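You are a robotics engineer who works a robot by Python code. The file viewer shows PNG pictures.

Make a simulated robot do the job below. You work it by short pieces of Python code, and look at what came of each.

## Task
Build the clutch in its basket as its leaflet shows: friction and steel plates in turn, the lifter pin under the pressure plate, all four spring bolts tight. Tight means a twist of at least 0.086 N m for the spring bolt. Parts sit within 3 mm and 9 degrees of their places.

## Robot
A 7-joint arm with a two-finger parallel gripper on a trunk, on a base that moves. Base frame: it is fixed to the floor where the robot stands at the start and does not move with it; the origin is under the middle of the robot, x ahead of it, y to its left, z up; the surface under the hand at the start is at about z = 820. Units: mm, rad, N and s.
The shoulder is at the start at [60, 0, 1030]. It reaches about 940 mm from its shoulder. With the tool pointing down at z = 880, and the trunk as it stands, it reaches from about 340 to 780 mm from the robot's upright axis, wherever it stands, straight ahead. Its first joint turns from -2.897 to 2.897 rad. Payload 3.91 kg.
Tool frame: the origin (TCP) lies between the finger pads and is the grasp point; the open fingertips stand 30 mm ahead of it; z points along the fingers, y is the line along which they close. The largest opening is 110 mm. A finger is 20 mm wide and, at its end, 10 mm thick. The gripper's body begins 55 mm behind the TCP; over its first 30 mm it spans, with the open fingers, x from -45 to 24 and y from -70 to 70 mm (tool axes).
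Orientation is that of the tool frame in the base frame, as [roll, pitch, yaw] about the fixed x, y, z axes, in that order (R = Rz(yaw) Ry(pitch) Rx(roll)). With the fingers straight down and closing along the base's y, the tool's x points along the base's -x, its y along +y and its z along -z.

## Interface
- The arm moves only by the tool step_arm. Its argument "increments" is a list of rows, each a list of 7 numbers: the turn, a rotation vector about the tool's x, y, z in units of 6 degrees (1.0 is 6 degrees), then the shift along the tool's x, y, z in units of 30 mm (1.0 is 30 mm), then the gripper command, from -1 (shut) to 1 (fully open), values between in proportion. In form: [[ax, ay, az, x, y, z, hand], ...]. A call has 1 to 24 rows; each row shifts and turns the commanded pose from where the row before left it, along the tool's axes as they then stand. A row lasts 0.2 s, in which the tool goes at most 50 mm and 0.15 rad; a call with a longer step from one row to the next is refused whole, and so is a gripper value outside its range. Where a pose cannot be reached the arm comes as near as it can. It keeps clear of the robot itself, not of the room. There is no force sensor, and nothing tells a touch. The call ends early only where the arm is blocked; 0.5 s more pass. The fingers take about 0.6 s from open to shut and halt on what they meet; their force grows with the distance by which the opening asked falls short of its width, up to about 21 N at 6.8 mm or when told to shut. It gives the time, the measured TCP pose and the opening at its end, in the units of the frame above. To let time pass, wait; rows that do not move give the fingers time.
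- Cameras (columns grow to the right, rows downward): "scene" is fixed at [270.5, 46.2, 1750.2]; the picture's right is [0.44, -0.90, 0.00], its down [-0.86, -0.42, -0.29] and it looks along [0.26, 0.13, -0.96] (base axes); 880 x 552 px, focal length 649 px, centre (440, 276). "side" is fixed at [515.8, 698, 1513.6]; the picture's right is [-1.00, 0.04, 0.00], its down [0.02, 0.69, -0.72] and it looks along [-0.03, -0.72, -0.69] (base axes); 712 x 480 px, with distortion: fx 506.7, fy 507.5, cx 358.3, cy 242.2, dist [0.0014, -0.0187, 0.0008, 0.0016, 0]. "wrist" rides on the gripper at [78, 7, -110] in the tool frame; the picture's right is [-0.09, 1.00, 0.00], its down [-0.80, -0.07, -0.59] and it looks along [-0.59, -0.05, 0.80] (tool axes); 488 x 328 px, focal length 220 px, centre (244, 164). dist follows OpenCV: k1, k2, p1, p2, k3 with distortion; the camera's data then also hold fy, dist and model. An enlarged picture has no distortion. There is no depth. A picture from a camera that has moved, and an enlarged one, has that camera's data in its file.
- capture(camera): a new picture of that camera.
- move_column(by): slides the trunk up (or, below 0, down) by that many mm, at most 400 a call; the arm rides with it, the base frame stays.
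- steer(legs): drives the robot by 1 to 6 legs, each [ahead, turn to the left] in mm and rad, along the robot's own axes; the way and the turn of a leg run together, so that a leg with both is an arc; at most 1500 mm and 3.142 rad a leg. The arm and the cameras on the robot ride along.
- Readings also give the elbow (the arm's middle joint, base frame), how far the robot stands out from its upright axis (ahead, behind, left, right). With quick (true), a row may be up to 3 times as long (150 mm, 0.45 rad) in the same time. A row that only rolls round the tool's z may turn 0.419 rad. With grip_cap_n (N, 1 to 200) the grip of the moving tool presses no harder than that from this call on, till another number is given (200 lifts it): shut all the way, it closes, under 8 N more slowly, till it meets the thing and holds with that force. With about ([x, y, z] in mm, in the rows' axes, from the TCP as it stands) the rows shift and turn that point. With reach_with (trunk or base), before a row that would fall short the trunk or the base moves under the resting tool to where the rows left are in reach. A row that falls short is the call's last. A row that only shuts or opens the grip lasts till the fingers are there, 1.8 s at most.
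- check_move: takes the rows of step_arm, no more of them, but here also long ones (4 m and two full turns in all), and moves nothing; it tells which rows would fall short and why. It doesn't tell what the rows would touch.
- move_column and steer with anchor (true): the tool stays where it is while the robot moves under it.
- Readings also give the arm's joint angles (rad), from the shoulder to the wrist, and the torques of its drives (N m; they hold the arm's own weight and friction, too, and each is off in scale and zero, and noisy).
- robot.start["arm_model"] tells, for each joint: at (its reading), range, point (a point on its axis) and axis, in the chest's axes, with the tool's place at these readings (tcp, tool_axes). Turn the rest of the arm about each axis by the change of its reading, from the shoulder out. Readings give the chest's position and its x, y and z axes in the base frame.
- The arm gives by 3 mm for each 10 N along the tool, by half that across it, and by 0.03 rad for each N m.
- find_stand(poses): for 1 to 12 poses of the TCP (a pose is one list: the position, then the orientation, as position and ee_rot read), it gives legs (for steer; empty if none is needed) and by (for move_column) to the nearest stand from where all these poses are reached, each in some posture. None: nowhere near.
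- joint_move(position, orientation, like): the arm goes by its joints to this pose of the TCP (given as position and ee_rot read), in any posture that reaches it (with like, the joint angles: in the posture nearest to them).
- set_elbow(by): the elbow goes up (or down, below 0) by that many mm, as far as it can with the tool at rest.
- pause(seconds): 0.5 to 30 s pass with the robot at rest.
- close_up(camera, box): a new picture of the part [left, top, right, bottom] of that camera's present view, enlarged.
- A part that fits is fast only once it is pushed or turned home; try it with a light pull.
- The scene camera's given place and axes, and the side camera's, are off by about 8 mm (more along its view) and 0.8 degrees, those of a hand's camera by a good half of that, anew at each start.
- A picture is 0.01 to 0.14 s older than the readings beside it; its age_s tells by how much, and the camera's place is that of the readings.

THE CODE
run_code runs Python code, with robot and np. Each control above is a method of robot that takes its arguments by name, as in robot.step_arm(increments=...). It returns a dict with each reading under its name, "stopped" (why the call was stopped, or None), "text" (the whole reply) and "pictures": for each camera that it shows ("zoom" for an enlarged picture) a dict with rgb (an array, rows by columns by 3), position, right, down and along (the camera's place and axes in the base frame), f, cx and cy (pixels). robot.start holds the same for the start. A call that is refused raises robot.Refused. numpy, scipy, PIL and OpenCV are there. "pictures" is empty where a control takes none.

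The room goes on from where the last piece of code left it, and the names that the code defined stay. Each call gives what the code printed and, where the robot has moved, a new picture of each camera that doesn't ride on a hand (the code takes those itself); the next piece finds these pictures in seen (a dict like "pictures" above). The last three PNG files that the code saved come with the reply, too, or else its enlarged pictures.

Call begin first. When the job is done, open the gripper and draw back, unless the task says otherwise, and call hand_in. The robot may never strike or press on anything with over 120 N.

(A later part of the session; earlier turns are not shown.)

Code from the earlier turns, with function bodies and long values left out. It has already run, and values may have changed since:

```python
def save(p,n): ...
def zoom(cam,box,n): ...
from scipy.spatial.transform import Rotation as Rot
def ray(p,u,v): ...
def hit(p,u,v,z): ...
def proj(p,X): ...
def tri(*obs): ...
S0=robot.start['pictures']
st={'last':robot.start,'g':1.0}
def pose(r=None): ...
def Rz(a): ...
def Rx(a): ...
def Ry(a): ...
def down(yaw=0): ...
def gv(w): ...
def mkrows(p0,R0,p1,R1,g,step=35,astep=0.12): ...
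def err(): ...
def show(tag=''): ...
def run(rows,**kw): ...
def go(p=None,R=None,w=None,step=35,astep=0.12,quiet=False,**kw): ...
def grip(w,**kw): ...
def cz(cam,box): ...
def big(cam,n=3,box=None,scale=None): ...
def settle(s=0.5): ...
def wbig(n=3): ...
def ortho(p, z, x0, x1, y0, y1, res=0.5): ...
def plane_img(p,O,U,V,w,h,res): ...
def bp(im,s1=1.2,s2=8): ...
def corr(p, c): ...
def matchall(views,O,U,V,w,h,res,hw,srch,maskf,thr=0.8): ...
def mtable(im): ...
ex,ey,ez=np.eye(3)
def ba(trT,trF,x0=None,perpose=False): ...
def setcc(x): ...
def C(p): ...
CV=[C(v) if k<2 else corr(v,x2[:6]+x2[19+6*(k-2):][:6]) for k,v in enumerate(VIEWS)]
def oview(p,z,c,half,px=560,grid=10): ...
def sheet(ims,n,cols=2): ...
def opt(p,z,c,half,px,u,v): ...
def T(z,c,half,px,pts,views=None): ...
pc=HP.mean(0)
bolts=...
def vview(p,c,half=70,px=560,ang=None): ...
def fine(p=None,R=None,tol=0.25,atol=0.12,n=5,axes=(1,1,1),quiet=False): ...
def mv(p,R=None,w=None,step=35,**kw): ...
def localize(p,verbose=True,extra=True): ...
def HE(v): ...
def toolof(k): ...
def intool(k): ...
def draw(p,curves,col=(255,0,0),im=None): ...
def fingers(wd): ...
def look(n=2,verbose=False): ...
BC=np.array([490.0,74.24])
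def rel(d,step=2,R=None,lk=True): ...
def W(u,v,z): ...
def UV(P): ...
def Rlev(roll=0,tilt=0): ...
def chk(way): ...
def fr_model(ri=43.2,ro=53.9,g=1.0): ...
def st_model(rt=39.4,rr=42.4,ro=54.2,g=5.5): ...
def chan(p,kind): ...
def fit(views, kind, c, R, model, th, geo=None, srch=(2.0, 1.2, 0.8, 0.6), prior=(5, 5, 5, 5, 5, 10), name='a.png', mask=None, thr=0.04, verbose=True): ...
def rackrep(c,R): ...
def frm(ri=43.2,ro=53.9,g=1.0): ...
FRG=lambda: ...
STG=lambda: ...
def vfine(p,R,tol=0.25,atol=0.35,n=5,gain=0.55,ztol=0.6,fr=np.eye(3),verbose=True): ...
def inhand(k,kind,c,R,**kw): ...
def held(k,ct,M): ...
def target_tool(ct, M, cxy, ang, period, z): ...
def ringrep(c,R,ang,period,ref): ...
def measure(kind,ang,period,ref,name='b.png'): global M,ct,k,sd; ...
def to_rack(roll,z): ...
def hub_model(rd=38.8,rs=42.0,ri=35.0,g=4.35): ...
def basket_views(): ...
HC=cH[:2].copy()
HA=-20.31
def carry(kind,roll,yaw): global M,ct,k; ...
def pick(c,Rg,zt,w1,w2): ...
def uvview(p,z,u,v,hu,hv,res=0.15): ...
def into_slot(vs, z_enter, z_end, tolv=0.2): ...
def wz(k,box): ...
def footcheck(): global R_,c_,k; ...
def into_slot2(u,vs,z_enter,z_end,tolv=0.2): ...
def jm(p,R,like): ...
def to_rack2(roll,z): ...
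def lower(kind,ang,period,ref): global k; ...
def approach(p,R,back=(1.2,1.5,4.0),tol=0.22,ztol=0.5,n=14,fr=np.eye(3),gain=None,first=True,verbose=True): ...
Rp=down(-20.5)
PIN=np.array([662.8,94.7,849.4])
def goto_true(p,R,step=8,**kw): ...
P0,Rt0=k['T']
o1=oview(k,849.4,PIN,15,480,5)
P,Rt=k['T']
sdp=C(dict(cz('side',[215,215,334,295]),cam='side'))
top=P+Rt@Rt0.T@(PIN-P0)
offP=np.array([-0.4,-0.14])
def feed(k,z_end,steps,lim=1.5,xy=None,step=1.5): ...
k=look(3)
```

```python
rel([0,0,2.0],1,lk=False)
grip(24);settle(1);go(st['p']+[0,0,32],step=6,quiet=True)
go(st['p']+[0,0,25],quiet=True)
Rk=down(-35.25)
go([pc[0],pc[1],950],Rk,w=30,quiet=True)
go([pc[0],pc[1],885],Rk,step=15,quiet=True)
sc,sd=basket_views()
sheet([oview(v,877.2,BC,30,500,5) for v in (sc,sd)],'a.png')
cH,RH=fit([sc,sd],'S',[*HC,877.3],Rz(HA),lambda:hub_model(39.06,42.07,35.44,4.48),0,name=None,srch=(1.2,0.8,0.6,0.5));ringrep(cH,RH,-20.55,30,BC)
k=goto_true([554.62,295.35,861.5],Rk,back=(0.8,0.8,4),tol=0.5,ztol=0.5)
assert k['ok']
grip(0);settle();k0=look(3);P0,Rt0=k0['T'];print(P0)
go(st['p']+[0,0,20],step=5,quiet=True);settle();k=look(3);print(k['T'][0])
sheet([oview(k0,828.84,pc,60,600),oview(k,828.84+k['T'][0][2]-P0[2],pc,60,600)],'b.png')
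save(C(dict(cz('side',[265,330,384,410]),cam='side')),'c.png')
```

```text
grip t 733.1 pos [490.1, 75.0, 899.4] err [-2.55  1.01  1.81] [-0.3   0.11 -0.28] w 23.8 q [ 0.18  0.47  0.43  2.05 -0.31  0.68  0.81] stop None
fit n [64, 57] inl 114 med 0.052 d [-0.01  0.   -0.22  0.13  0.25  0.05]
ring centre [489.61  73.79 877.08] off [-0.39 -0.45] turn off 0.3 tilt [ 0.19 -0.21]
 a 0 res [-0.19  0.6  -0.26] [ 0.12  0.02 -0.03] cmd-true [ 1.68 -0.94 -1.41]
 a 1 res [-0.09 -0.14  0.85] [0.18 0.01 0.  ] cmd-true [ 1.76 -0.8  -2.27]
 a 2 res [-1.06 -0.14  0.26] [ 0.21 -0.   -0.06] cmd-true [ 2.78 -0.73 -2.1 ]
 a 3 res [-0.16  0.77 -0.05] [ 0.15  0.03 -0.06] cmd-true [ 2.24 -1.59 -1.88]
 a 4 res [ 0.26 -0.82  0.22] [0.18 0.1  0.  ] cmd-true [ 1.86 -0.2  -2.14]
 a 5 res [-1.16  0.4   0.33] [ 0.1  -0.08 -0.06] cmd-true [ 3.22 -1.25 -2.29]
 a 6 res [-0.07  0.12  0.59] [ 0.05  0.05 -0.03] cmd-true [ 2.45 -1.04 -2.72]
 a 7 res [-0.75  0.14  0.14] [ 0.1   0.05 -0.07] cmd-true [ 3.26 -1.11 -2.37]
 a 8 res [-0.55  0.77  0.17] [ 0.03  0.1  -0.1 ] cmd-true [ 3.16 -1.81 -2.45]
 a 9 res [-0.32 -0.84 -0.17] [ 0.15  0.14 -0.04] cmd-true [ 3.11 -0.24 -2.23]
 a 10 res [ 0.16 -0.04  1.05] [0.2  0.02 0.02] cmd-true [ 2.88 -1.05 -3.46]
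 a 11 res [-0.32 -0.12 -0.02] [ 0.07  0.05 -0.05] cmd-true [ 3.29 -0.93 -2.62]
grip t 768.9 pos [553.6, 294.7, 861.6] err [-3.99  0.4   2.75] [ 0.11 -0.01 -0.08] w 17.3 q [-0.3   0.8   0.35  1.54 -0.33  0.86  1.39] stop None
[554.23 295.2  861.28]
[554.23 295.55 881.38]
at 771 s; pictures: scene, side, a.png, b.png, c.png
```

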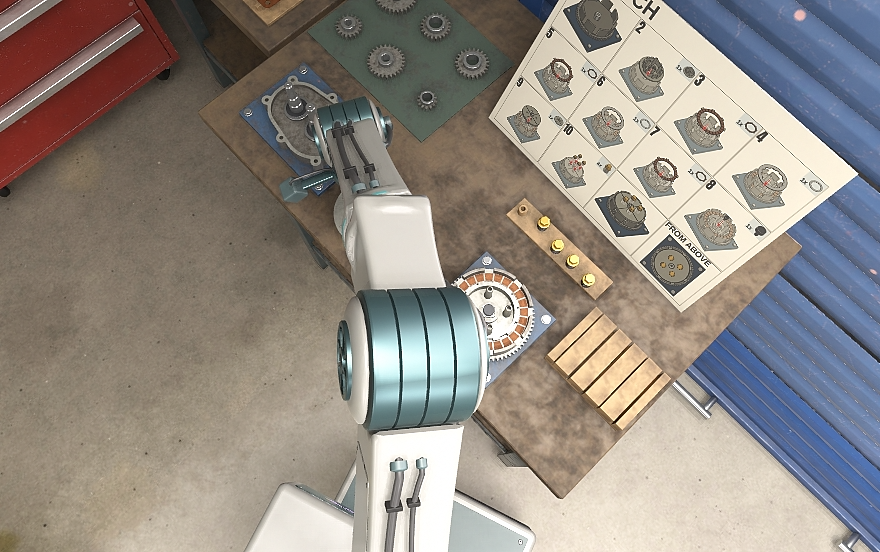

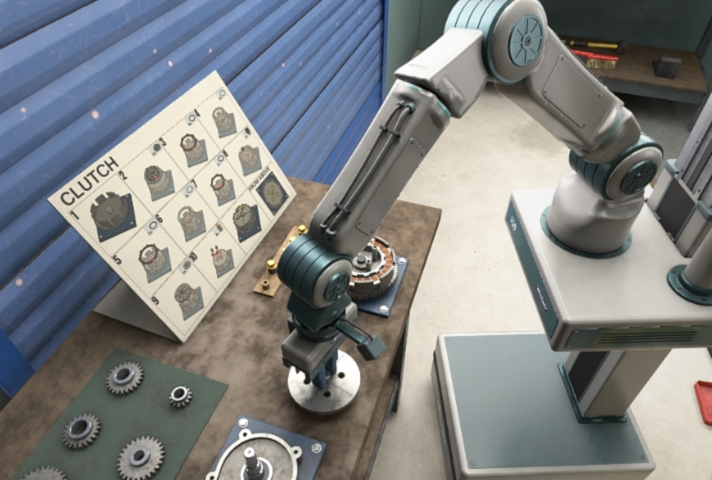

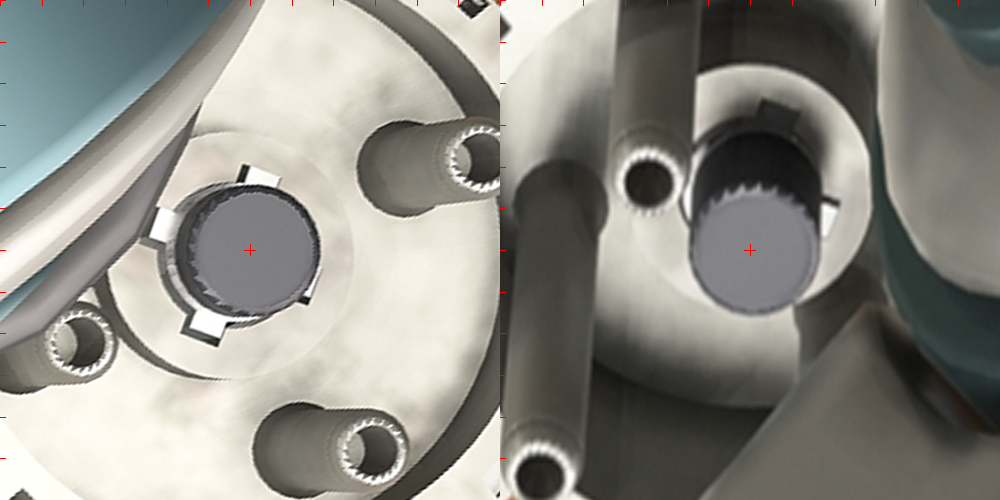

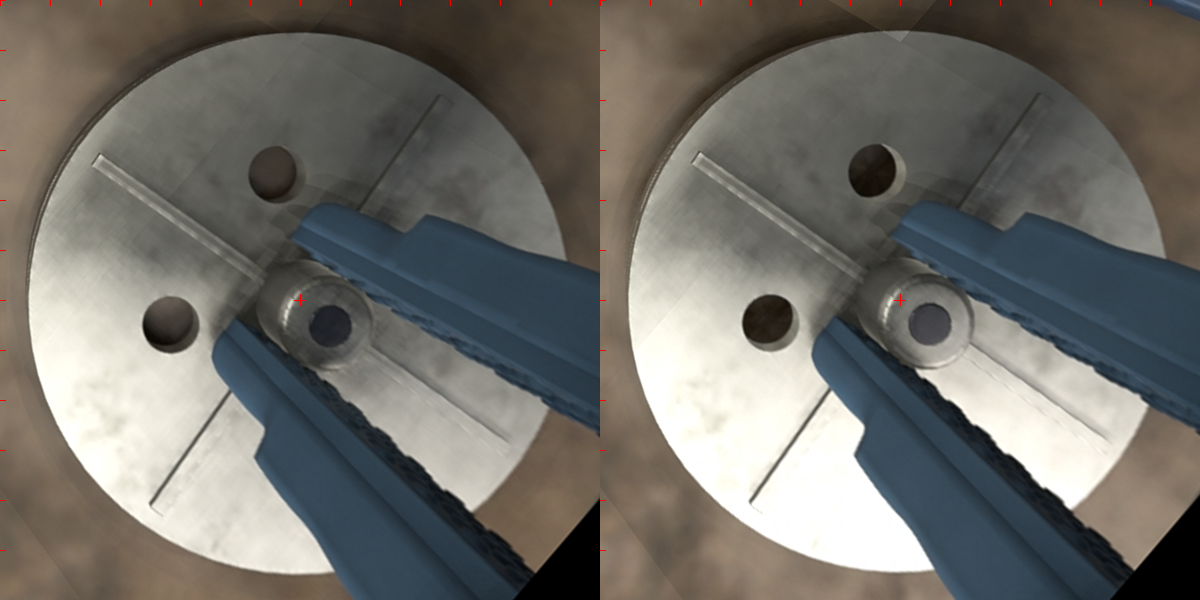

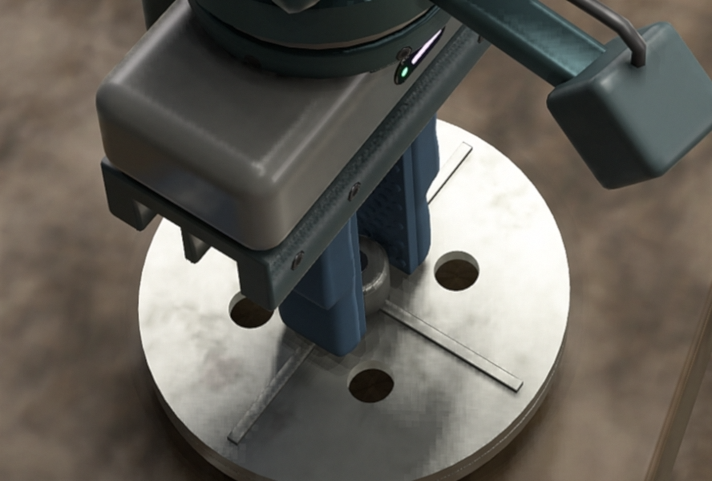

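```python
def pp_model(ro=54.3,rh=5.7):
    P=[];N=[]
    for a in np.radians(np.arange(0,360,4)):
        e=np.array([np.cos(a),np.sin(a),0]);P.append(ro*e);N.append(e)
    for j in range(4):
        c=26*np.array([np.cos(j*np.pi/2),np.sin(j*np.pi/2),0])
        for a in np.radians(np.arange(0,360,15)):
            e=np.array([np.cos(a),np.sin(a),0]);P.append(c+rh*e);N.append(-e)
    return np.array(P),np.array(N)
cP,RP=fit([CV[0],CV[1],k0],'S',pc,Rz(9.75),pp_model,0,geo=[54.3,5.7,0],name=None,srch=(1.2,0.8,0.6));ringrep(cP,RP,9.75,90,pc[:2])
ct=Rt0.T@(cP-P0);M=Rt0.T@RP;print(ct)
PA=HA+45.03
go(st['p']+[0,0,70],step=15,quiet=True)
pT,RT=target_tool(ct,M,HC,PA,90,940)
go([pT[0]+1.5,pT[1]-0.8,950],RT,step=15,quiet=True)
go(st['p']+[0,0,-14],step=5,quiet=True)
def ppm(name='a.png'):
    global k,ct,M
    settle();k=look(3);sd=C(big('side',6,[310,205,415,280]))
    c_,R_=fit([k,sd],'S',*held(k,ct,M),pp_model,0,name=name,srch=(1.5,1.0,0.6));ringrep(c_,R_,PA,90,HC);print('tool',k['T'][0])
    P,Rt=k['T'];ct=Rt.T@(c_-P);M=Rt.T@R_;print(ct)
ppm()
```

```text
fit n [104, 100, 71] inl 231 med 0.095 d [-0.05 -0.22  0.04 -0.04 -0.04  0.06 54.13  5.53  0.  ]
ring centre [554.69 295.12 828.88] off [-0.01 -0.23] turn off 0.06 tilt [-0.05  0.04]
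[-0.43  0.17 32.41]
fit n [81, 79] inl 134 med 0.079 d [-0.39 -0.52 -0.03  0.21 -0.05 -0.01]
ring centre [487.91  73.95 906.37] off [-1.71  0.16] turn off -0.08 tilt [-0.04 -0.18]
tool [487.56  74.54 938.81]
[-0.53 -0.48 32.44]
at 778 s; pictures: scene, side, a.png
```

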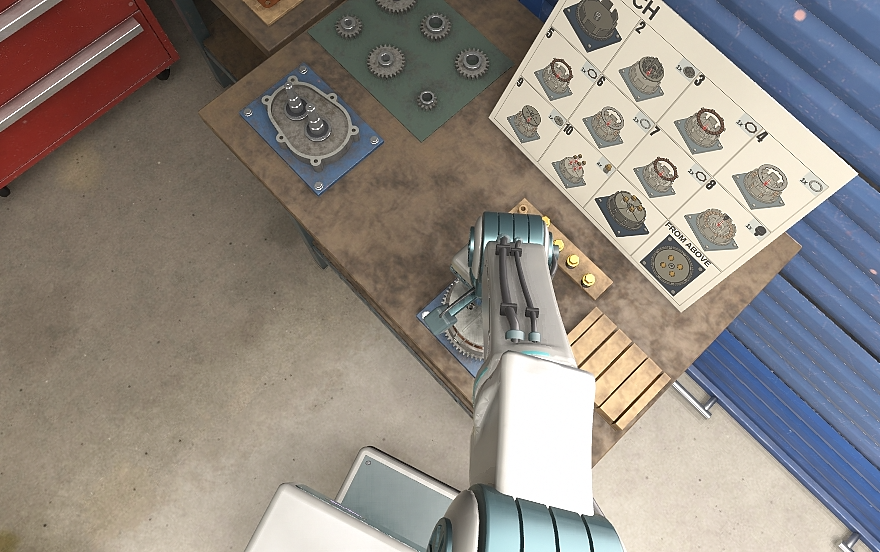

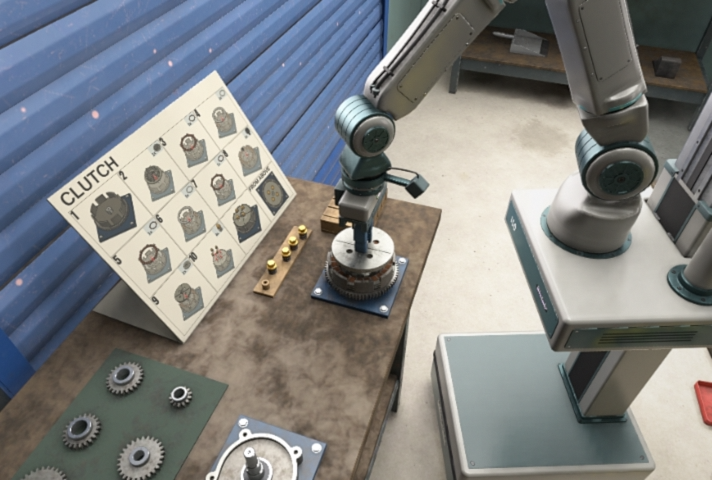

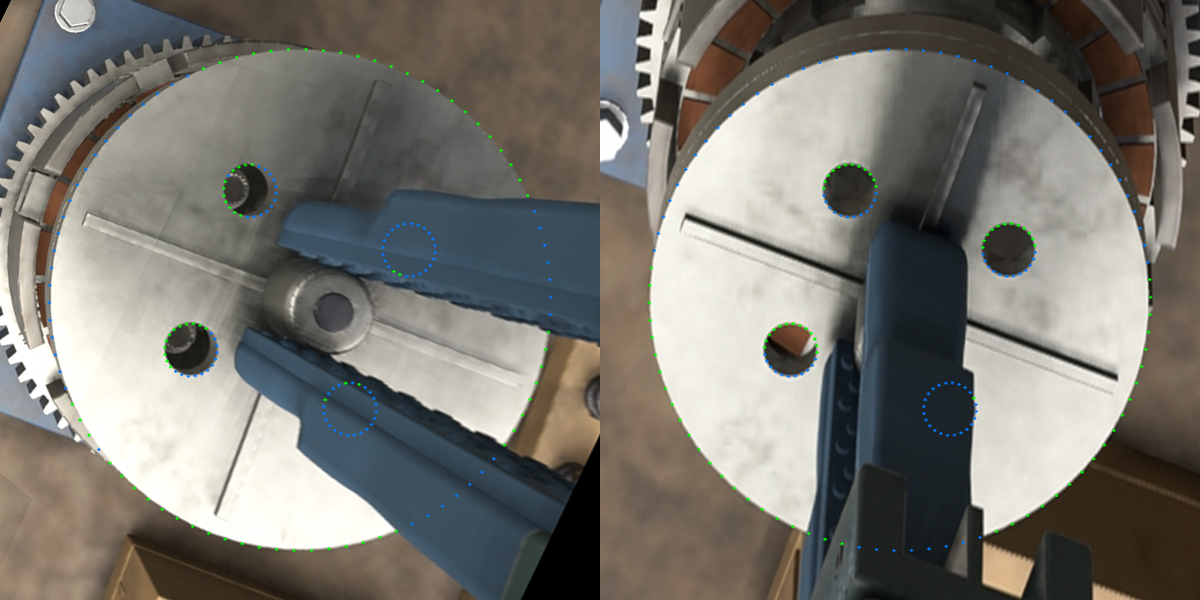

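```python
pp0=pp_model
def pp_model(ro=54.13,rh=5.53): return pp0(ro,rh)
ppm(None)
pT,RT=target_tool(ct,M,HC,PA,90,932)
k=goto_true(pT,RT,back=(0.5,0.5,3),tol=0.4,ztol=1.0,step=3,first=False)
assert k['ok']
k=feed(k,911.5,[2,2,2,2.5,2.5,2,2,2,1.5,1.5,1,1],xy=pT[:2])
ppm()
```

```text
fit n [80, 82] inl 158 med 0.043 d [ 0.02  0.21  0.13 -0.38  0.04 -0.01]
ring centre [487.84  74.16 906.54] off [-1.77  0.37] turn off -0.08 tilt [-0.18  0.18]
tool [487.56  74.55 938.85]
[-0.39 -0.31 32.31]
 a 0 res [-0.15 -0.06  0.26] [ 0.06 -0.05 -0.09] cmd-true [ 3.28 -1.57 -3.09]
[489.13  73.11 930.21] z lag 0.05 [-0.15, -15.79, 2.7, -6.81, 0.05, 0.09, -0.1] 17.3
[489.05  74.29 927.61] z lag 0.65 [-0.36, -16.08, 2.57, -6.87, 0.05, 0.06, -0.08] 17.3
[489.55  73.6  926.57] z lag -0.31 [-0.13, -15.86, 2.67, -6.49, 0.06, 0.04, -0.1] 17.3
[489.72  73.75 924.29] z lag -0.53 [-0.27, -15.92, 2.58, -6.32, 0.03, 0.07, -0.08] 17.3
[489.37  74.77 921.69] z lag -0.43 [0.01, -16.26, 2.64, -6.68, 0.04, 0.04, -0.1] 17.3
[489.28  73.72 919.6 ] z lag -0.34 [-0.41, -16.09, 2.53, -6.51, 0.05, 0.03, -0.07] 17.3
[488.98  74.65 918.1 ] z lag -0.84 [-0.12, -16.23, 2.71, -6.41, 0.02, 0.05, -0.05] 17.3
[489.02  74.81 916.6 ] z lag -1.34 [-0.13, -16.45, 2.45, -6.56, 0.03, 0.02, -0.08] 17.3
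[489.76  73.88 914.24] z lag -0.48 [-0.41, -16.45, 2.72, -6.33, 0.07, 0.02, -0.07] 17.3
[489.81  73.99 913.83] z lag -1.57 [-0.05, -15.4, 2.47, -5.41, 0.08, 0.02, -0.04] 17.3
fit n [79, 80] inl 150 med 0.059 d [-0.03  0.11 -0.02 -0.17  0.01 -0.02]
ring centre [490.04  73.65 881.48] off [ 0.43 -0.13] turn off -0.1 tilt [-0.27  0.33]
tool [489.81  73.95 913.81]
[-0.29 -0.25 32.33]
at 792 s; pictures: scene, side, a.png
```

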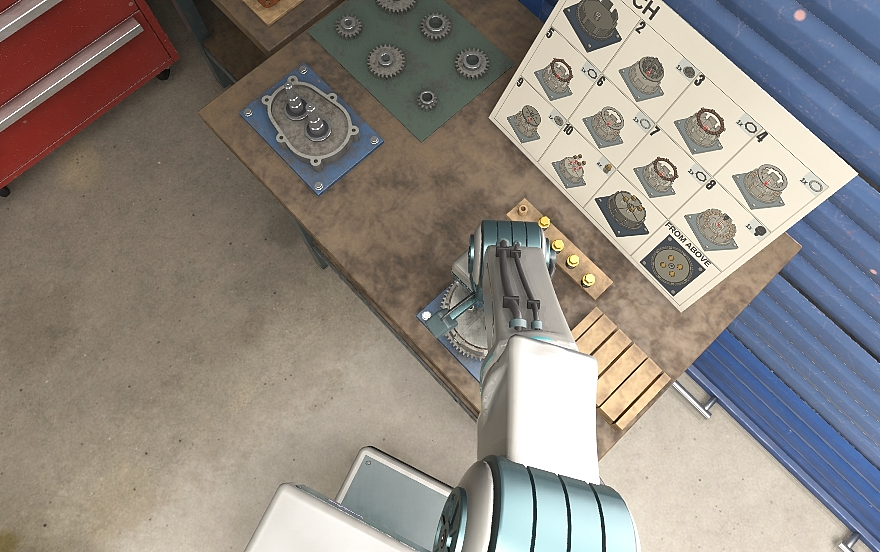

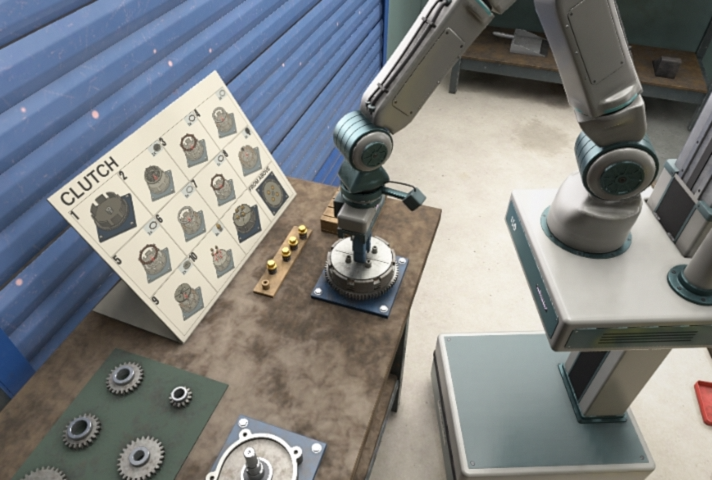

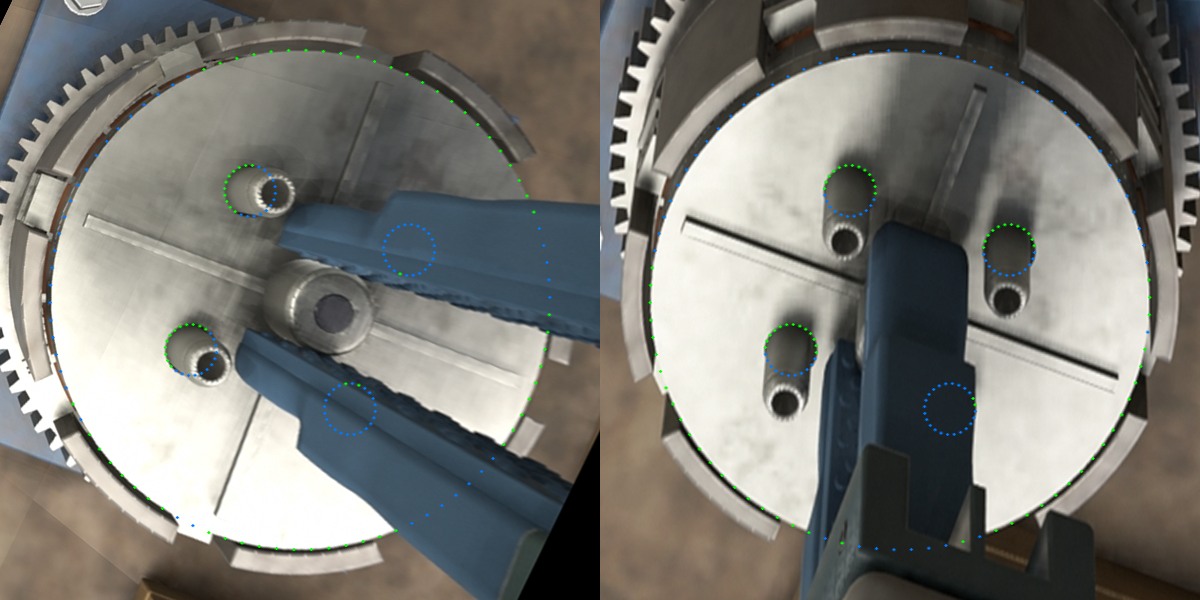

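```python
k=feed(k,911.5,[1,1],lim=3)
rel([0,0,2.3],1,lk=False)
grip(27);settle(1);go(st['p']+[0,0,35],step=6,quiet=True)
go(st['p']+[0,0,25],quiet=True)
jm([500,-150,1050],down(-20),[0.3,0.2,0,1.9,0,1.0,0.2])
sc,sd=basket_views()
cP,RP=fit([sc,sd],'S',[*HC,881.3],Rz(PA),pp_model,0,name='a.png',srch=(1.2,0.8,0.6));ringrep(cP,RP,PA,90,HC)
SCb=C(big('scene',6,[515,205,615,300]));SDb=C(big('side',6,[250,215,330,290]))
B=np.array([b[0] for b in bolts])
sheet([oview(v,854.8,b,11,330,5) for v in (SCb,SDb) for b in B],'b.png',4)
sheet([vview(SDb,[b[0],b[1],842],20,400,ang=np.degrees(np.arctan2(698-b[1],515-b[0]))-90) for b in B[:3]],'c.png',3)
```

```text
[489.76  74.   913.82] z lag -1.01 [-0.16, -14.48, 2.35, -5.36, 0.06, 0.03, -0.08] 17.3
[489.78  74.02 913.76] z lag -1.95 [-0.23, -12.68, 2.32, -4.15, 0.09, -0.05, -0.1] 17.3
grip t 795.5 pos [490.0, 74.5, 911.6] err [-2.75  1.24  2.13] [-0.03  0.01  0.04] w 27.2 q [ 0.19  0.44  0.43  2.05 -0.27  0.71  0.77] stop None
jm t 800.2 pos [500.6, -150.1, 1049.5] err [ 0.6 -0.1 -0.5] [ 0.03 -0.19  0.08] w 27.2 q [ 0.42  0.27  0.1   1.79 -0.03  1.08  0.04] stop None
fit n [107, 96] inl 202 med 0.057 d [ 0.3  -0.31  0.05 -0.2  -0.02 -0.15]
ring centre [490.01  73.63 881.35] off [ 0.4  -0.16] turn off -0.15 tilt [-0.1   0.17]
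at 800 s; pictures: scene, side, a.png, b.png, c.png
```

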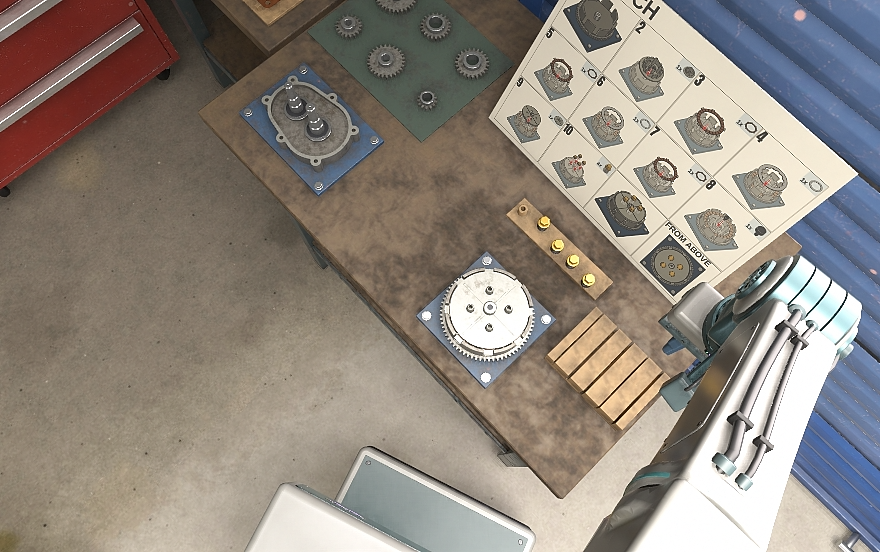

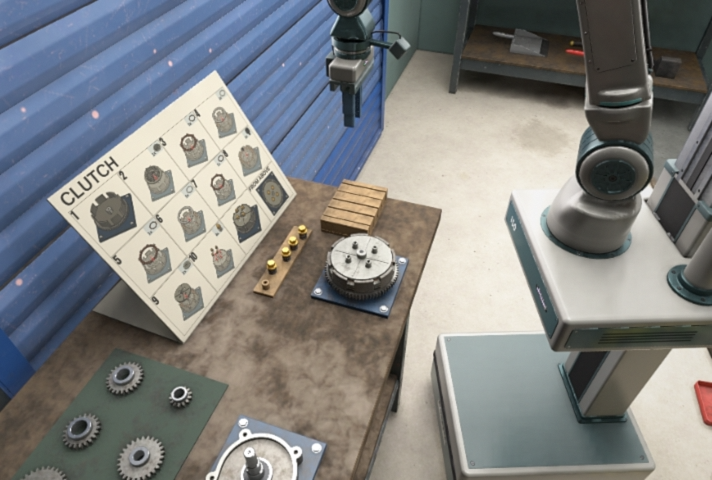

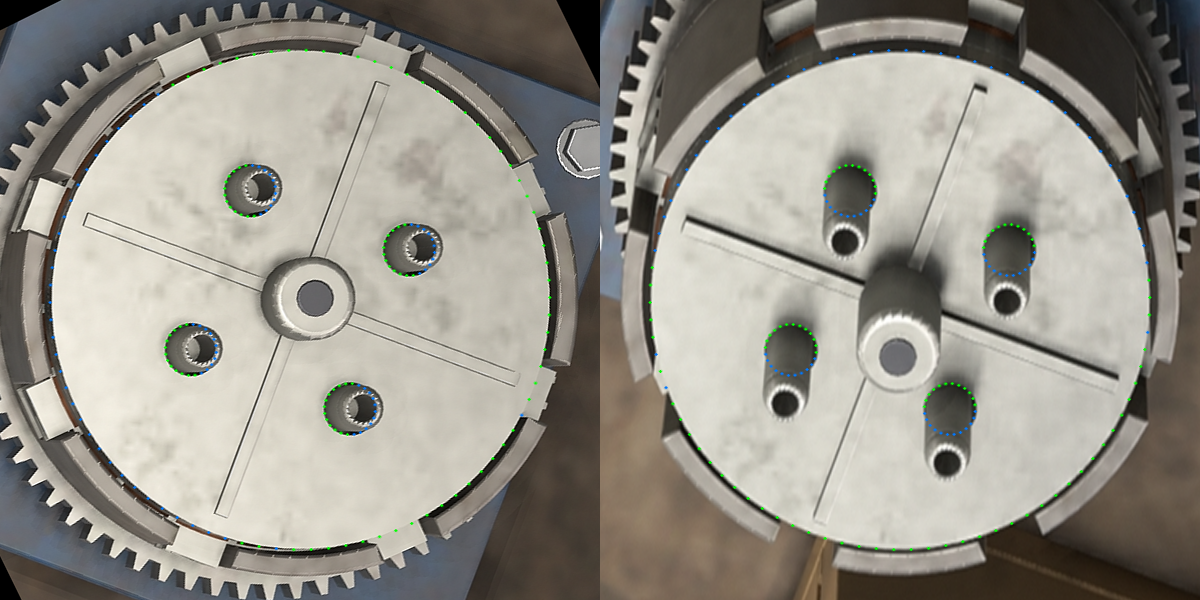

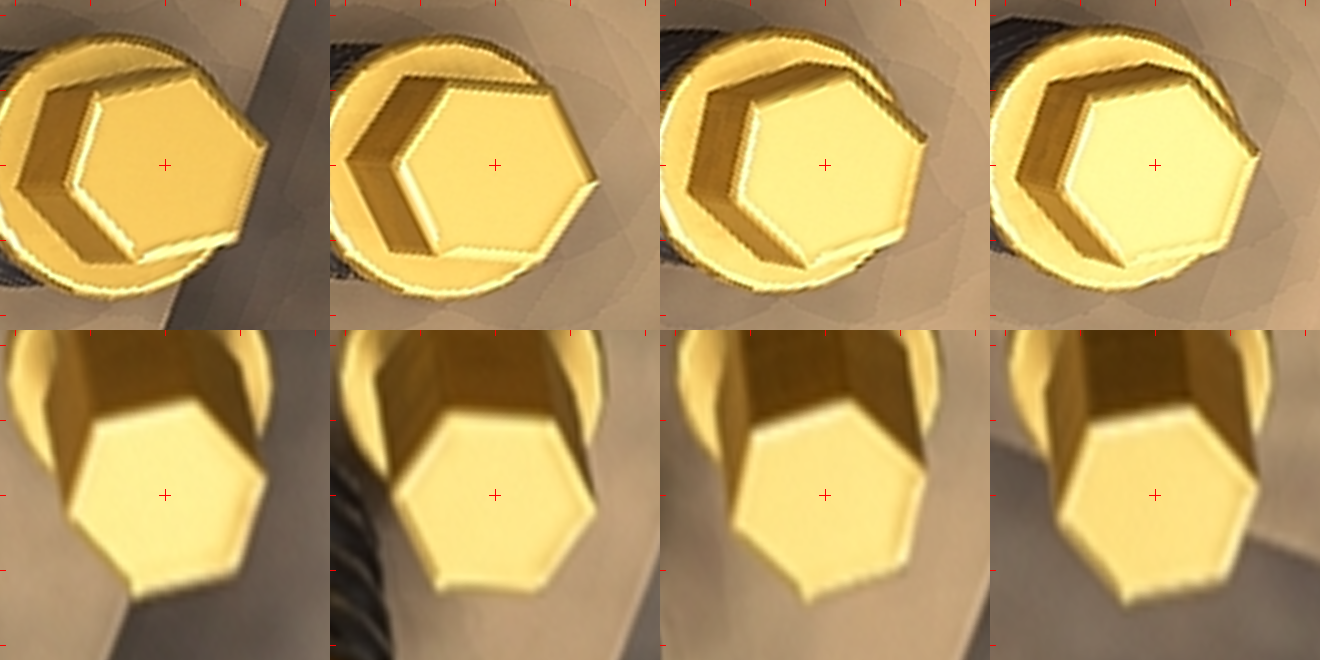

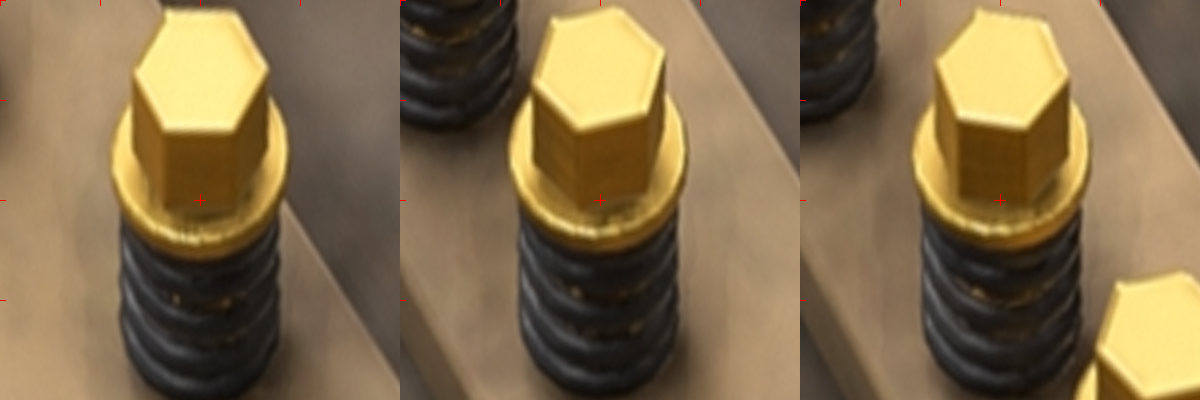

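```python
BP=B[:,:2]+np.array([[0.2,-0.13],[0.07,-0.45],[0.3,-0.2],[0.2,-0.47]]);BA=[11.7,-5.0,16.3,9.9]
H_=(892.7,HC,40,600)
sheet([oview(v,892.7,HC,40,600) for v in (sc,sd)],'a.png')
POST=[HC+26*np.array([np.cos(np.radians(PA+90*j)),np.sin(np.radians(PA+90*j))]) for j in range(4)];print(np.array(POST))
def getbolt(i):
    global k,ct,RBo
    yaw=BA[i]+60   # closing axis on a flat's normal, across the row
    RBo=down(yaw)
    go([*st['p'][:2],max(st['p'][2],965)],quiet=True)
    go([*BP[i],965],RBo,w=23,quiet=True)
    go([*BP[i],895],RBo,step=15,quiet=True)
    k=goto_true([*BP[i],878.0],RBo,back=(0.5,0.5,3),tol=0.5,ztol=0.5,step=4,first=False)
    assert k['ok']
    grip(0);settle();k=look(3);P0,Rt0=k['T'];print('grip at',P0,np.degrees(Rot.from_matrix(Rt0@RBo.T).as_rotvec()))
    o1=oview(k,854.8,BP[i],14,420,5)
    go(st['p']+[0,0,15],step=3,quiet=True)
    go(st['p']+[0,0,40],step=10,quiet=True);settle();k=look(3);P,Rt=k['T'];print(P,st['last']['grip_width'])
    ct=Rt0.T@(np.array([*BP[i],854.8])-P0);top=P+Rt@ct
    sdp=C(dict(cz('side',(proj(C(dict(S0['side'],cam='side')),top-[0,0,10])[[0,1,0,1]]+[-59,-40,60,40])),cam='side'))
    sheet([o1,oview(k,top[2],top,14,420,5),vview(sdp,top+[0,0,-14],21,420,ang=0)],'b.png',3)
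getbolt(0)
```

```text
[[513.23  84.66]
 [478.74  97.4 ]
 [466.    62.91]
 [500.49  50.17]]
 a 0 res [-0.54 -0.27 -0.02] [ 0.07  0.14 -0.18] cmd-true [ 0.24 -0.52  0.82]
 a 1 res [-0.41  0.21  0.37] [ 0.06  0.11 -0.17] cmd-true [ 0.65 -0.73  0.46]
grip t 810.7 pos [654.8, 58.0, 879.7] err [-0.42  1.14  0.88] [ 0.04 -0.05 -0.16] w 10.8 q [ 0.15  0.83  0.4   1.43 -0.36  0.95 -0.91] stop None
grip at [654.57  57.7  878.12] [ 0.08  0.11 -0.16]
[654.28  57.71 933.71] 10.8
at 814 s; pictures: scene, side, a.png, b.png
```

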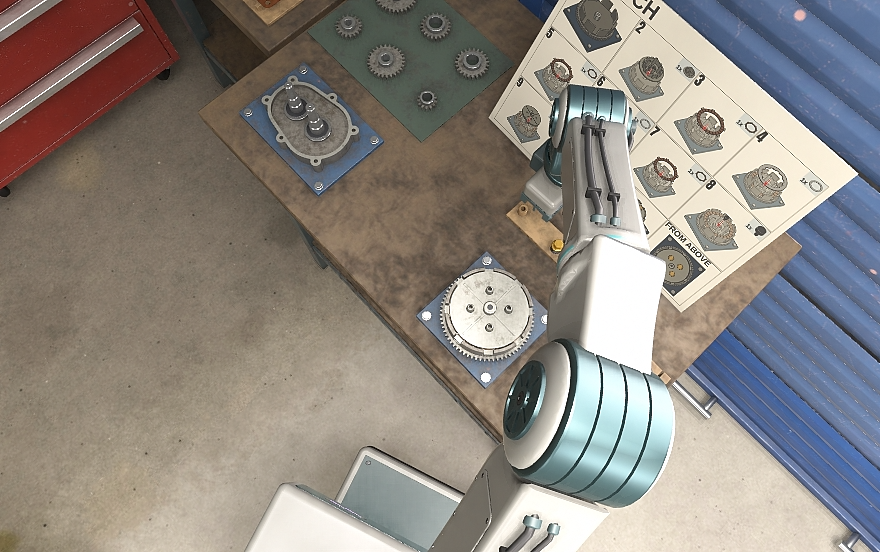

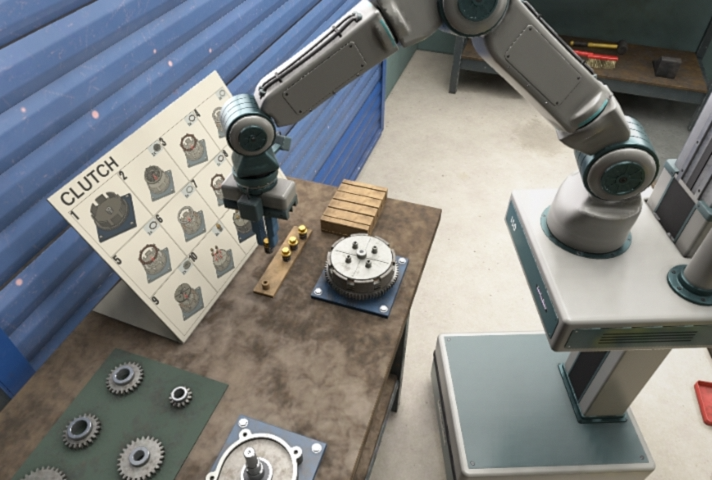

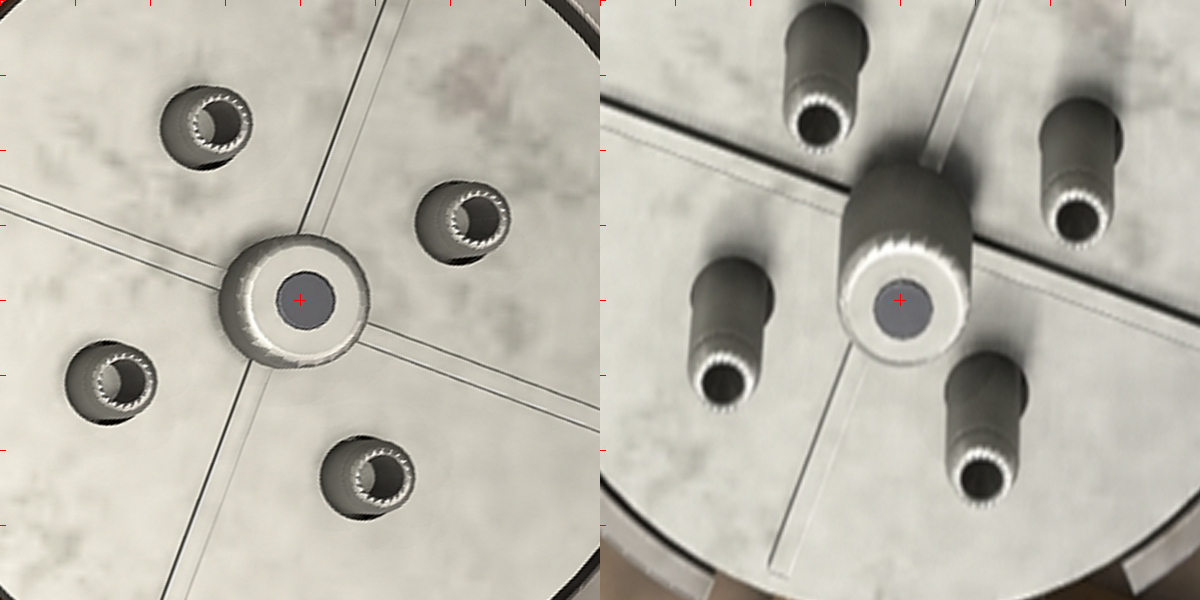

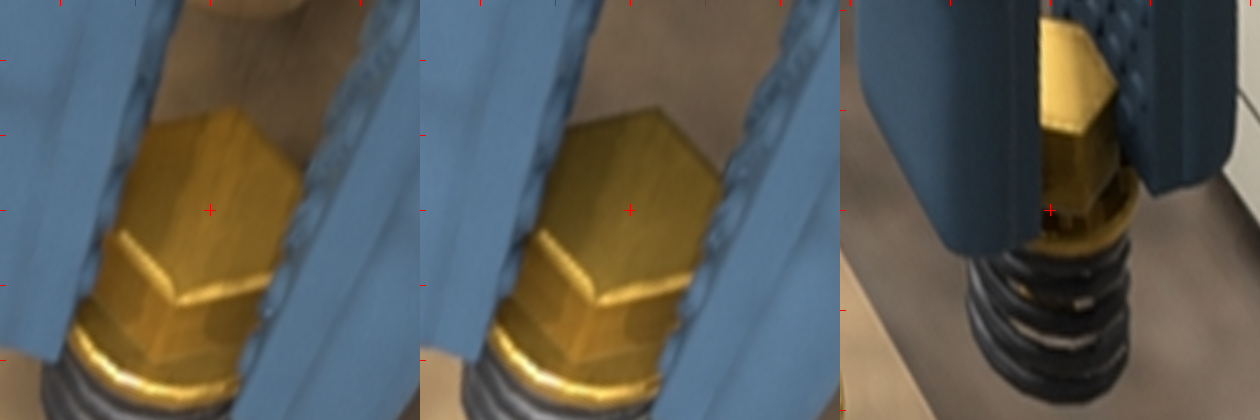

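```python
def yawof(R): return np.degrees(np.arctan2(-R[1,0],-R[0,0]))
def over_post(j,off):
    global k,RS_,pT
    RS_=down(160)
    go(st['p']+[0,0,975-st['p'][2]],quiet=True)
    go([*POST[j],975],down(120),step=25,quiet=True)
    go([*POST[j],952],RS_,step=10)
    o=RS_@np.array([off[0],off[1],0])
    pT=np.array([*(POST[j]-o[:2]),945.0])
    k=goto_true(pT,RS_,back=(0.5,0.5,3),tol=0.35,ztol=1.0,step=3,first=False)
    assert k['ok']
off=(RBo.T@np.array([0.18,0.08,0]))[:2]
over_post(0,off)
k=feed(k,925,[1.5,1.5,1.5,1.5,1.5,1.5,1.5,1.5,1.5,1.5,1.5,1.5],xy=pT[:2],lim=1.4)
save(C(dict(cz('side',[300,205,419,285]),cam='side')),'a.png')
save(wz(k,[205,90,287,160]),'b.png')
```

```text
t 818.8 pos [513.4, 84.5, 951.2] err [ 0.17 -0.16 -0.8 ] [-0.18 -0.06  0.  ] w 10.8 q [ 0.46  0.52  0.82  1.93 -0.48  0.9  -2.19] stop None
 a 0 res [-0.3   0.1   0.78] [-0.11 -0.01  0.08] cmd-true [0.56 0.27 0.18]
[513.17  84.71 944.19] z lag 0.09 [-0.13, -15.95, 4.37, -6.64, 0.04, 0.0, -0.06] 10.8
[513.17  84.81 943.06] z lag -0.28 [-0.18, -16.05, 4.41, -6.36, 0.05, 0.05, -0.05] 10.8
[512.97  85.02 941.25] z lag 0.03 [-0.2, -15.62, 4.21, -6.51, 0.04, -0.02, -0.09] 10.8
[513.52  84.06 940.06] z lag -0.28 [-0.1, -16.14, 4.49, -6.48, -0.01, 0.04, -0.09] 10.8
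[512.98  83.94 938.67] z lag -0.39 [0.05, -15.64, 4.2, -6.24, 0.0, 0.21, -0.07] 10.8
[513.94  84.45 937.15] z lag -0.38 [-0.04, -16.24, 4.47, -6.48, 0.03, -0.03, -0.07] 10.8
[513.23  84.14 936.01] z lag -0.73 [-0.15, -15.98, 4.31, -6.25, -0.01, 0.17, -0.06] 10.8
[513.35  84.52 935.12] z lag -1.34 [-0.02, -15.04, 3.95, -5.48, 0.12, 0.18, -0.13] 10.8
[513.28  84.49 935.11] z lag -2.84 [0.08, -13.82, 3.4, -3.84, 0.15, 0.5, -0.08] 10.8
at 831 s; pictures: scene, side, a.png, b.png
```

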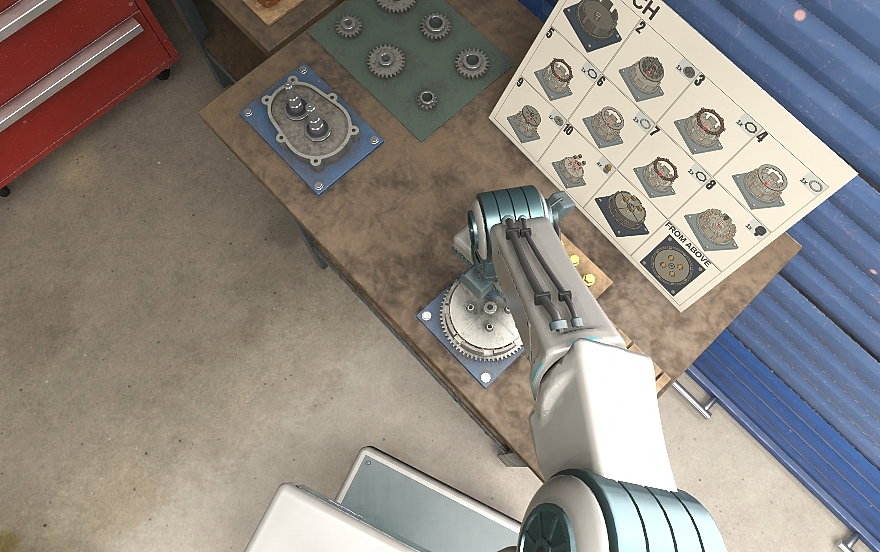

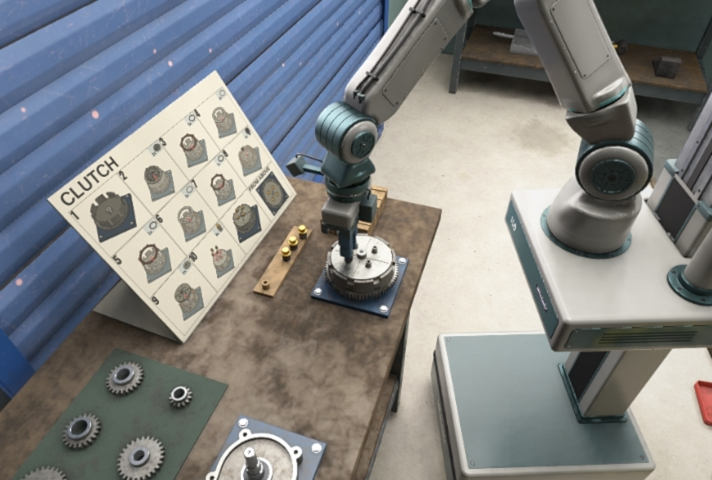

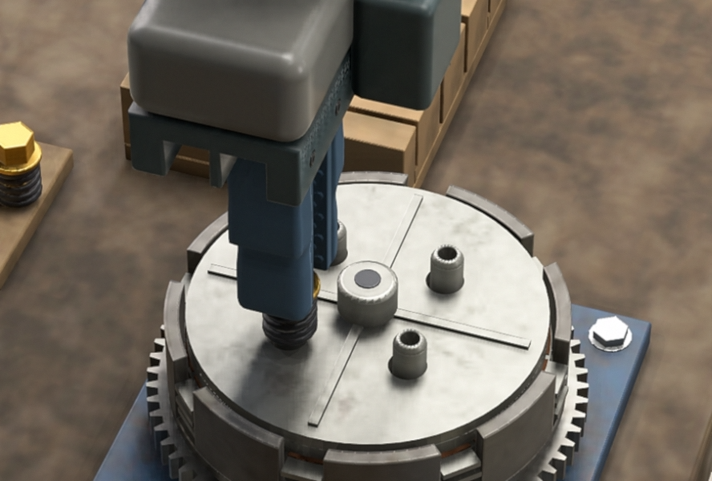

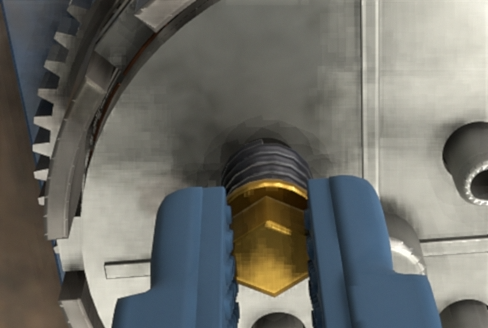

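```python
def roll(deg,dz=0,rate=12,dxy=(0,0)):
    n=max(1,int(np.ceil(abs(deg)/rate)));rows=[];R=st['R'].copy();d=np.array([dxy[0],dxy[1],-dz])
    for i in range(n):
        rv=R.T@(-ez)*np.radians(deg/n)
        rows.append([*(rv/np.radians(6)).tolist(),*(R.T@d/n/30).tolist(),st['g']]);R=R@Rot.from_rotvec(rv).as_matrix()
    if not run(rows): raise RuntimeError('stopped')
    st['R']=R;st['p']=st['p']+d
def tq7(n=4):
    v=[]
    for i in range(n): settle();v.append(st['last']['joint torques'][6])
    return float(np.mean(v))
def status(tag='',n=2):
    global k
    t=tq7(n);k=look();P,Rm=k['T']
    print(tag,'yaw',round(yawof(Rm),1),'lagdeg',round((yawof(Rm)-yawof(st['R'])+180)%360-180,2),'true',P,'cmd-true',st['p']-P,'w',st['last']['grip_width'],'t7',round(t,3),'q7',st['last']['joint angles'][6],st['last']['joint torques'][:6])
    return t
rel([0,0,0.8],lk=False)
status('start')
for i in range(5):
    roll(60,0.2);t=status(i)
    if st['last']['grip_width']>11.5 or abs(t+0.08)>0.12: break
```

```text
start yaw 160.1 lagdeg 0.06 true [513.27  84.58 935.11] cmd-true [ 0.55  0.29 -1.86] w 10.8 t7 -0.075 q7 -2.164 [-0.87, -14.44, 4.22, -3.96, 0.44, 0.54]
0 yaw 100.1 lagdeg 0.06 true [513.14  84.55 934.84] cmd-true [ 0.68  0.33 -1.79] w 10.8 t7 -0.07 q7 -1.272 [-0.21, -14.79, 2.88, -5.7, 0.05, -0.01]
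1 yaw 39.9 lagdeg -0.13 true [513.65  84.91 934.73] cmd-true [ 0.17 -0.03 -1.88] w 10.8 t7 -0.065 q7 -0.36 [0.15, -15.09, 1.65, -6.61, -0.09, -0.36]
2 yaw -20.0 lagdeg -0.03 true [513.76  84.45 934.61] cmd-true [ 0.05  0.42 -1.96] w 10.8 t7 -0.115 q7 0.559 [0.2, -16.9, 0.76, -6.86, -0.17, 0.02]
3 yaw -80.3 lagdeg -0.35 true [513.73  84.09 934.18] cmd-true [ 0.08  0.79 -1.73] w 10.8 t7 -0.065 q7 1.489 [-0.3, -15.74, 0.29, -5.86, 0.09, 0.01]
4 yaw -140.4 lagdeg -0.35 true [513.14  84.41 934.16] cmd-true [ 0.67  0.47 -1.91] w 10.8 t7 -0.095 q7 2.426 [-0.31, -14.73, -0.45, -4.64, -0.09, 0.55]
at 844 s; pictures: scene, side, 1758_zoom.png, 1762_zoom.png, 1763_zoom.png
```

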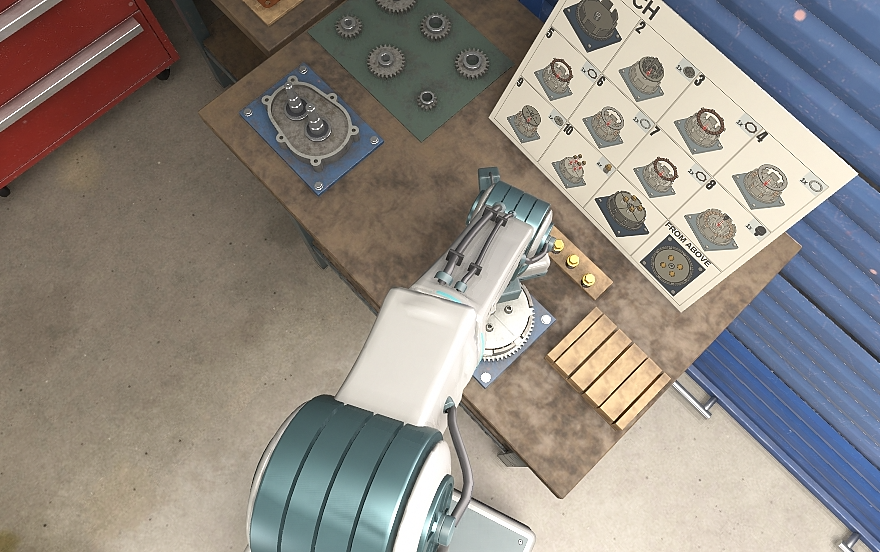

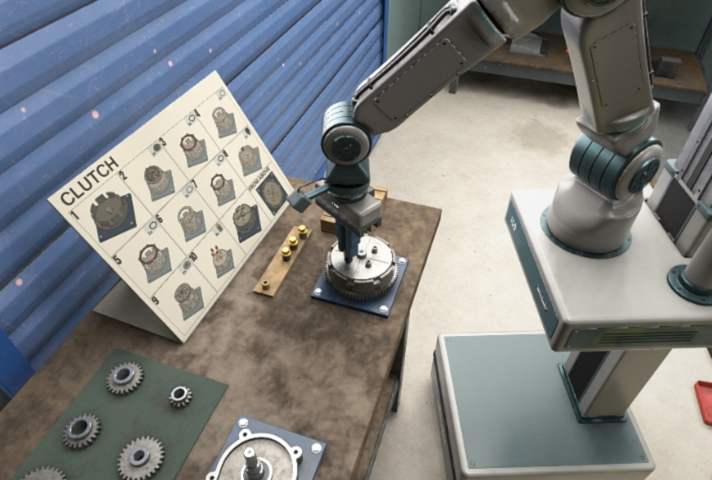

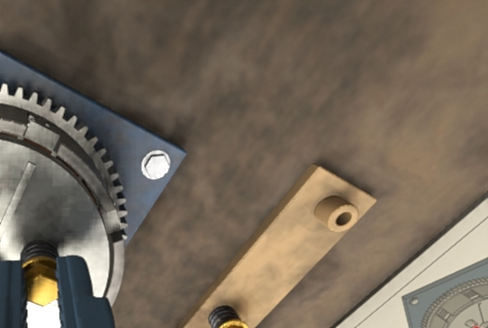

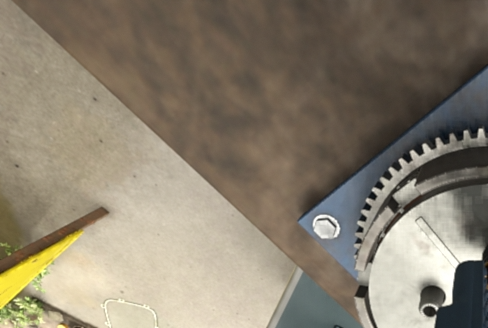

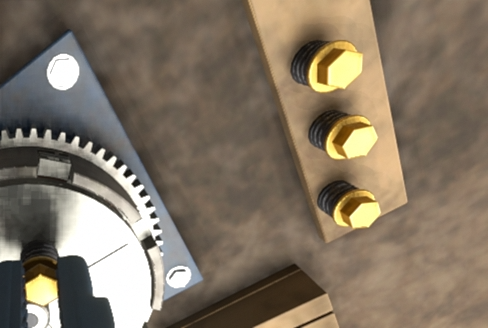

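```python
rel([0,0,3.2],1.5,lk=False);status('pull')
rel([0,0,-1.9],1.5,lk=False);status('neutral')
zb=k['T'][0][2]
def rewind(j,zb,deg=300):
    global k
    grip(22)
    roll(-deg,rate=20)
    for i in range(4):
        settle();k=look();P=k['T'][0];e=np.array([*POST[j],zb])-P
        if np.abs(e).max()<0.5: break
        go(st['p']+0.8*e,quiet=True)
    print('regrip at',P,'cmd-true',st['p']-P,'yaw',round(yawof(k['T'][1]),1))
    grip(0)
    return P
def stroke(deg=300,inc=30,pitch=1.2,wlim=0.3,tlim=0.09):
    w0=st['last']['grip_width'];log=[];done=0
    while done<deg-1e-6:
        d=min(inc,deg-done);roll(d,pitch*d/360,rate=10);done+=d
        w=st['last']['grip_width'];t=st['last']['joint torques'][6];log.append((done,w,t))
        if w-w0>wlim or abs(t+0.08)>tlim: print(log);return done,True
    print(log);return done,False
rewind(0,zb)
d,hit_=stroke();status('after')
```

```text
pull yaw -139.9 lagdeg 0.06 true [512.59  84.83 935.37] cmd-true [1.22 0.05 0.09] w 10.8 t7 -0.14 q7 2.423 [-0.15, -18.55, -0.89, -8.07, 0.03, -0.1]
neutral yaw -139.9 lagdeg 0.1 true [513.13  85.06 934.67] cmd-true [ 0.68 -0.18 -1.12] w 10.8 t7 -0.05 q7 2.423 [-0.1, -17.28, -0.66, -6.69, 0.03, 0.13]
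grip t 850.6 pos [513.2, 85.8, 936.1] err [-0.62  0.92  2.55] [-0.19 -0.01  0.05] w 21.8 q [-0.51  0.44 -0.4   1.94  0.23  0.8   2.42] stop None
regrip at [513.87  85.55 935.11] cmd-true [-0.17 -0.83 -2.71] yaw 159.9
grip t 858.5 pos [513.9, 83.4, 934.2] err [ 0.2  -1.32  1.8 ] [ 0.01 -0.07 -0.23] w 10.8 q [ 0.44  0.54  0.79  1.95 -0.51  0.86 -2.17] stop None
[(30, 10.8, -0.12), (60, 10.8, -0.01), (90, 10.8, -0.09), (120, 10.8, -0.13), (150, 10.8, -0.07), (180, 10.8, -0.07), (210, 10.8, -0.03), (240, 10.8, -0.06), (270, 10.8, -0.05), (300, 10.8, -0.03)]
after yaw -139.8 lagdeg 0.21 true [513.2   84.   934.03] cmd-true [ 0.5   0.72 -2.63] w 10.8 t7 -0.115 q7 2.391 [0.63, -17.39, -1.6, -6.76, -0.36, 0.15]
at 871 s; pictures: scene, side, 1791_zoom.png, 1806_zoom.png, 1807_zoom.png
```

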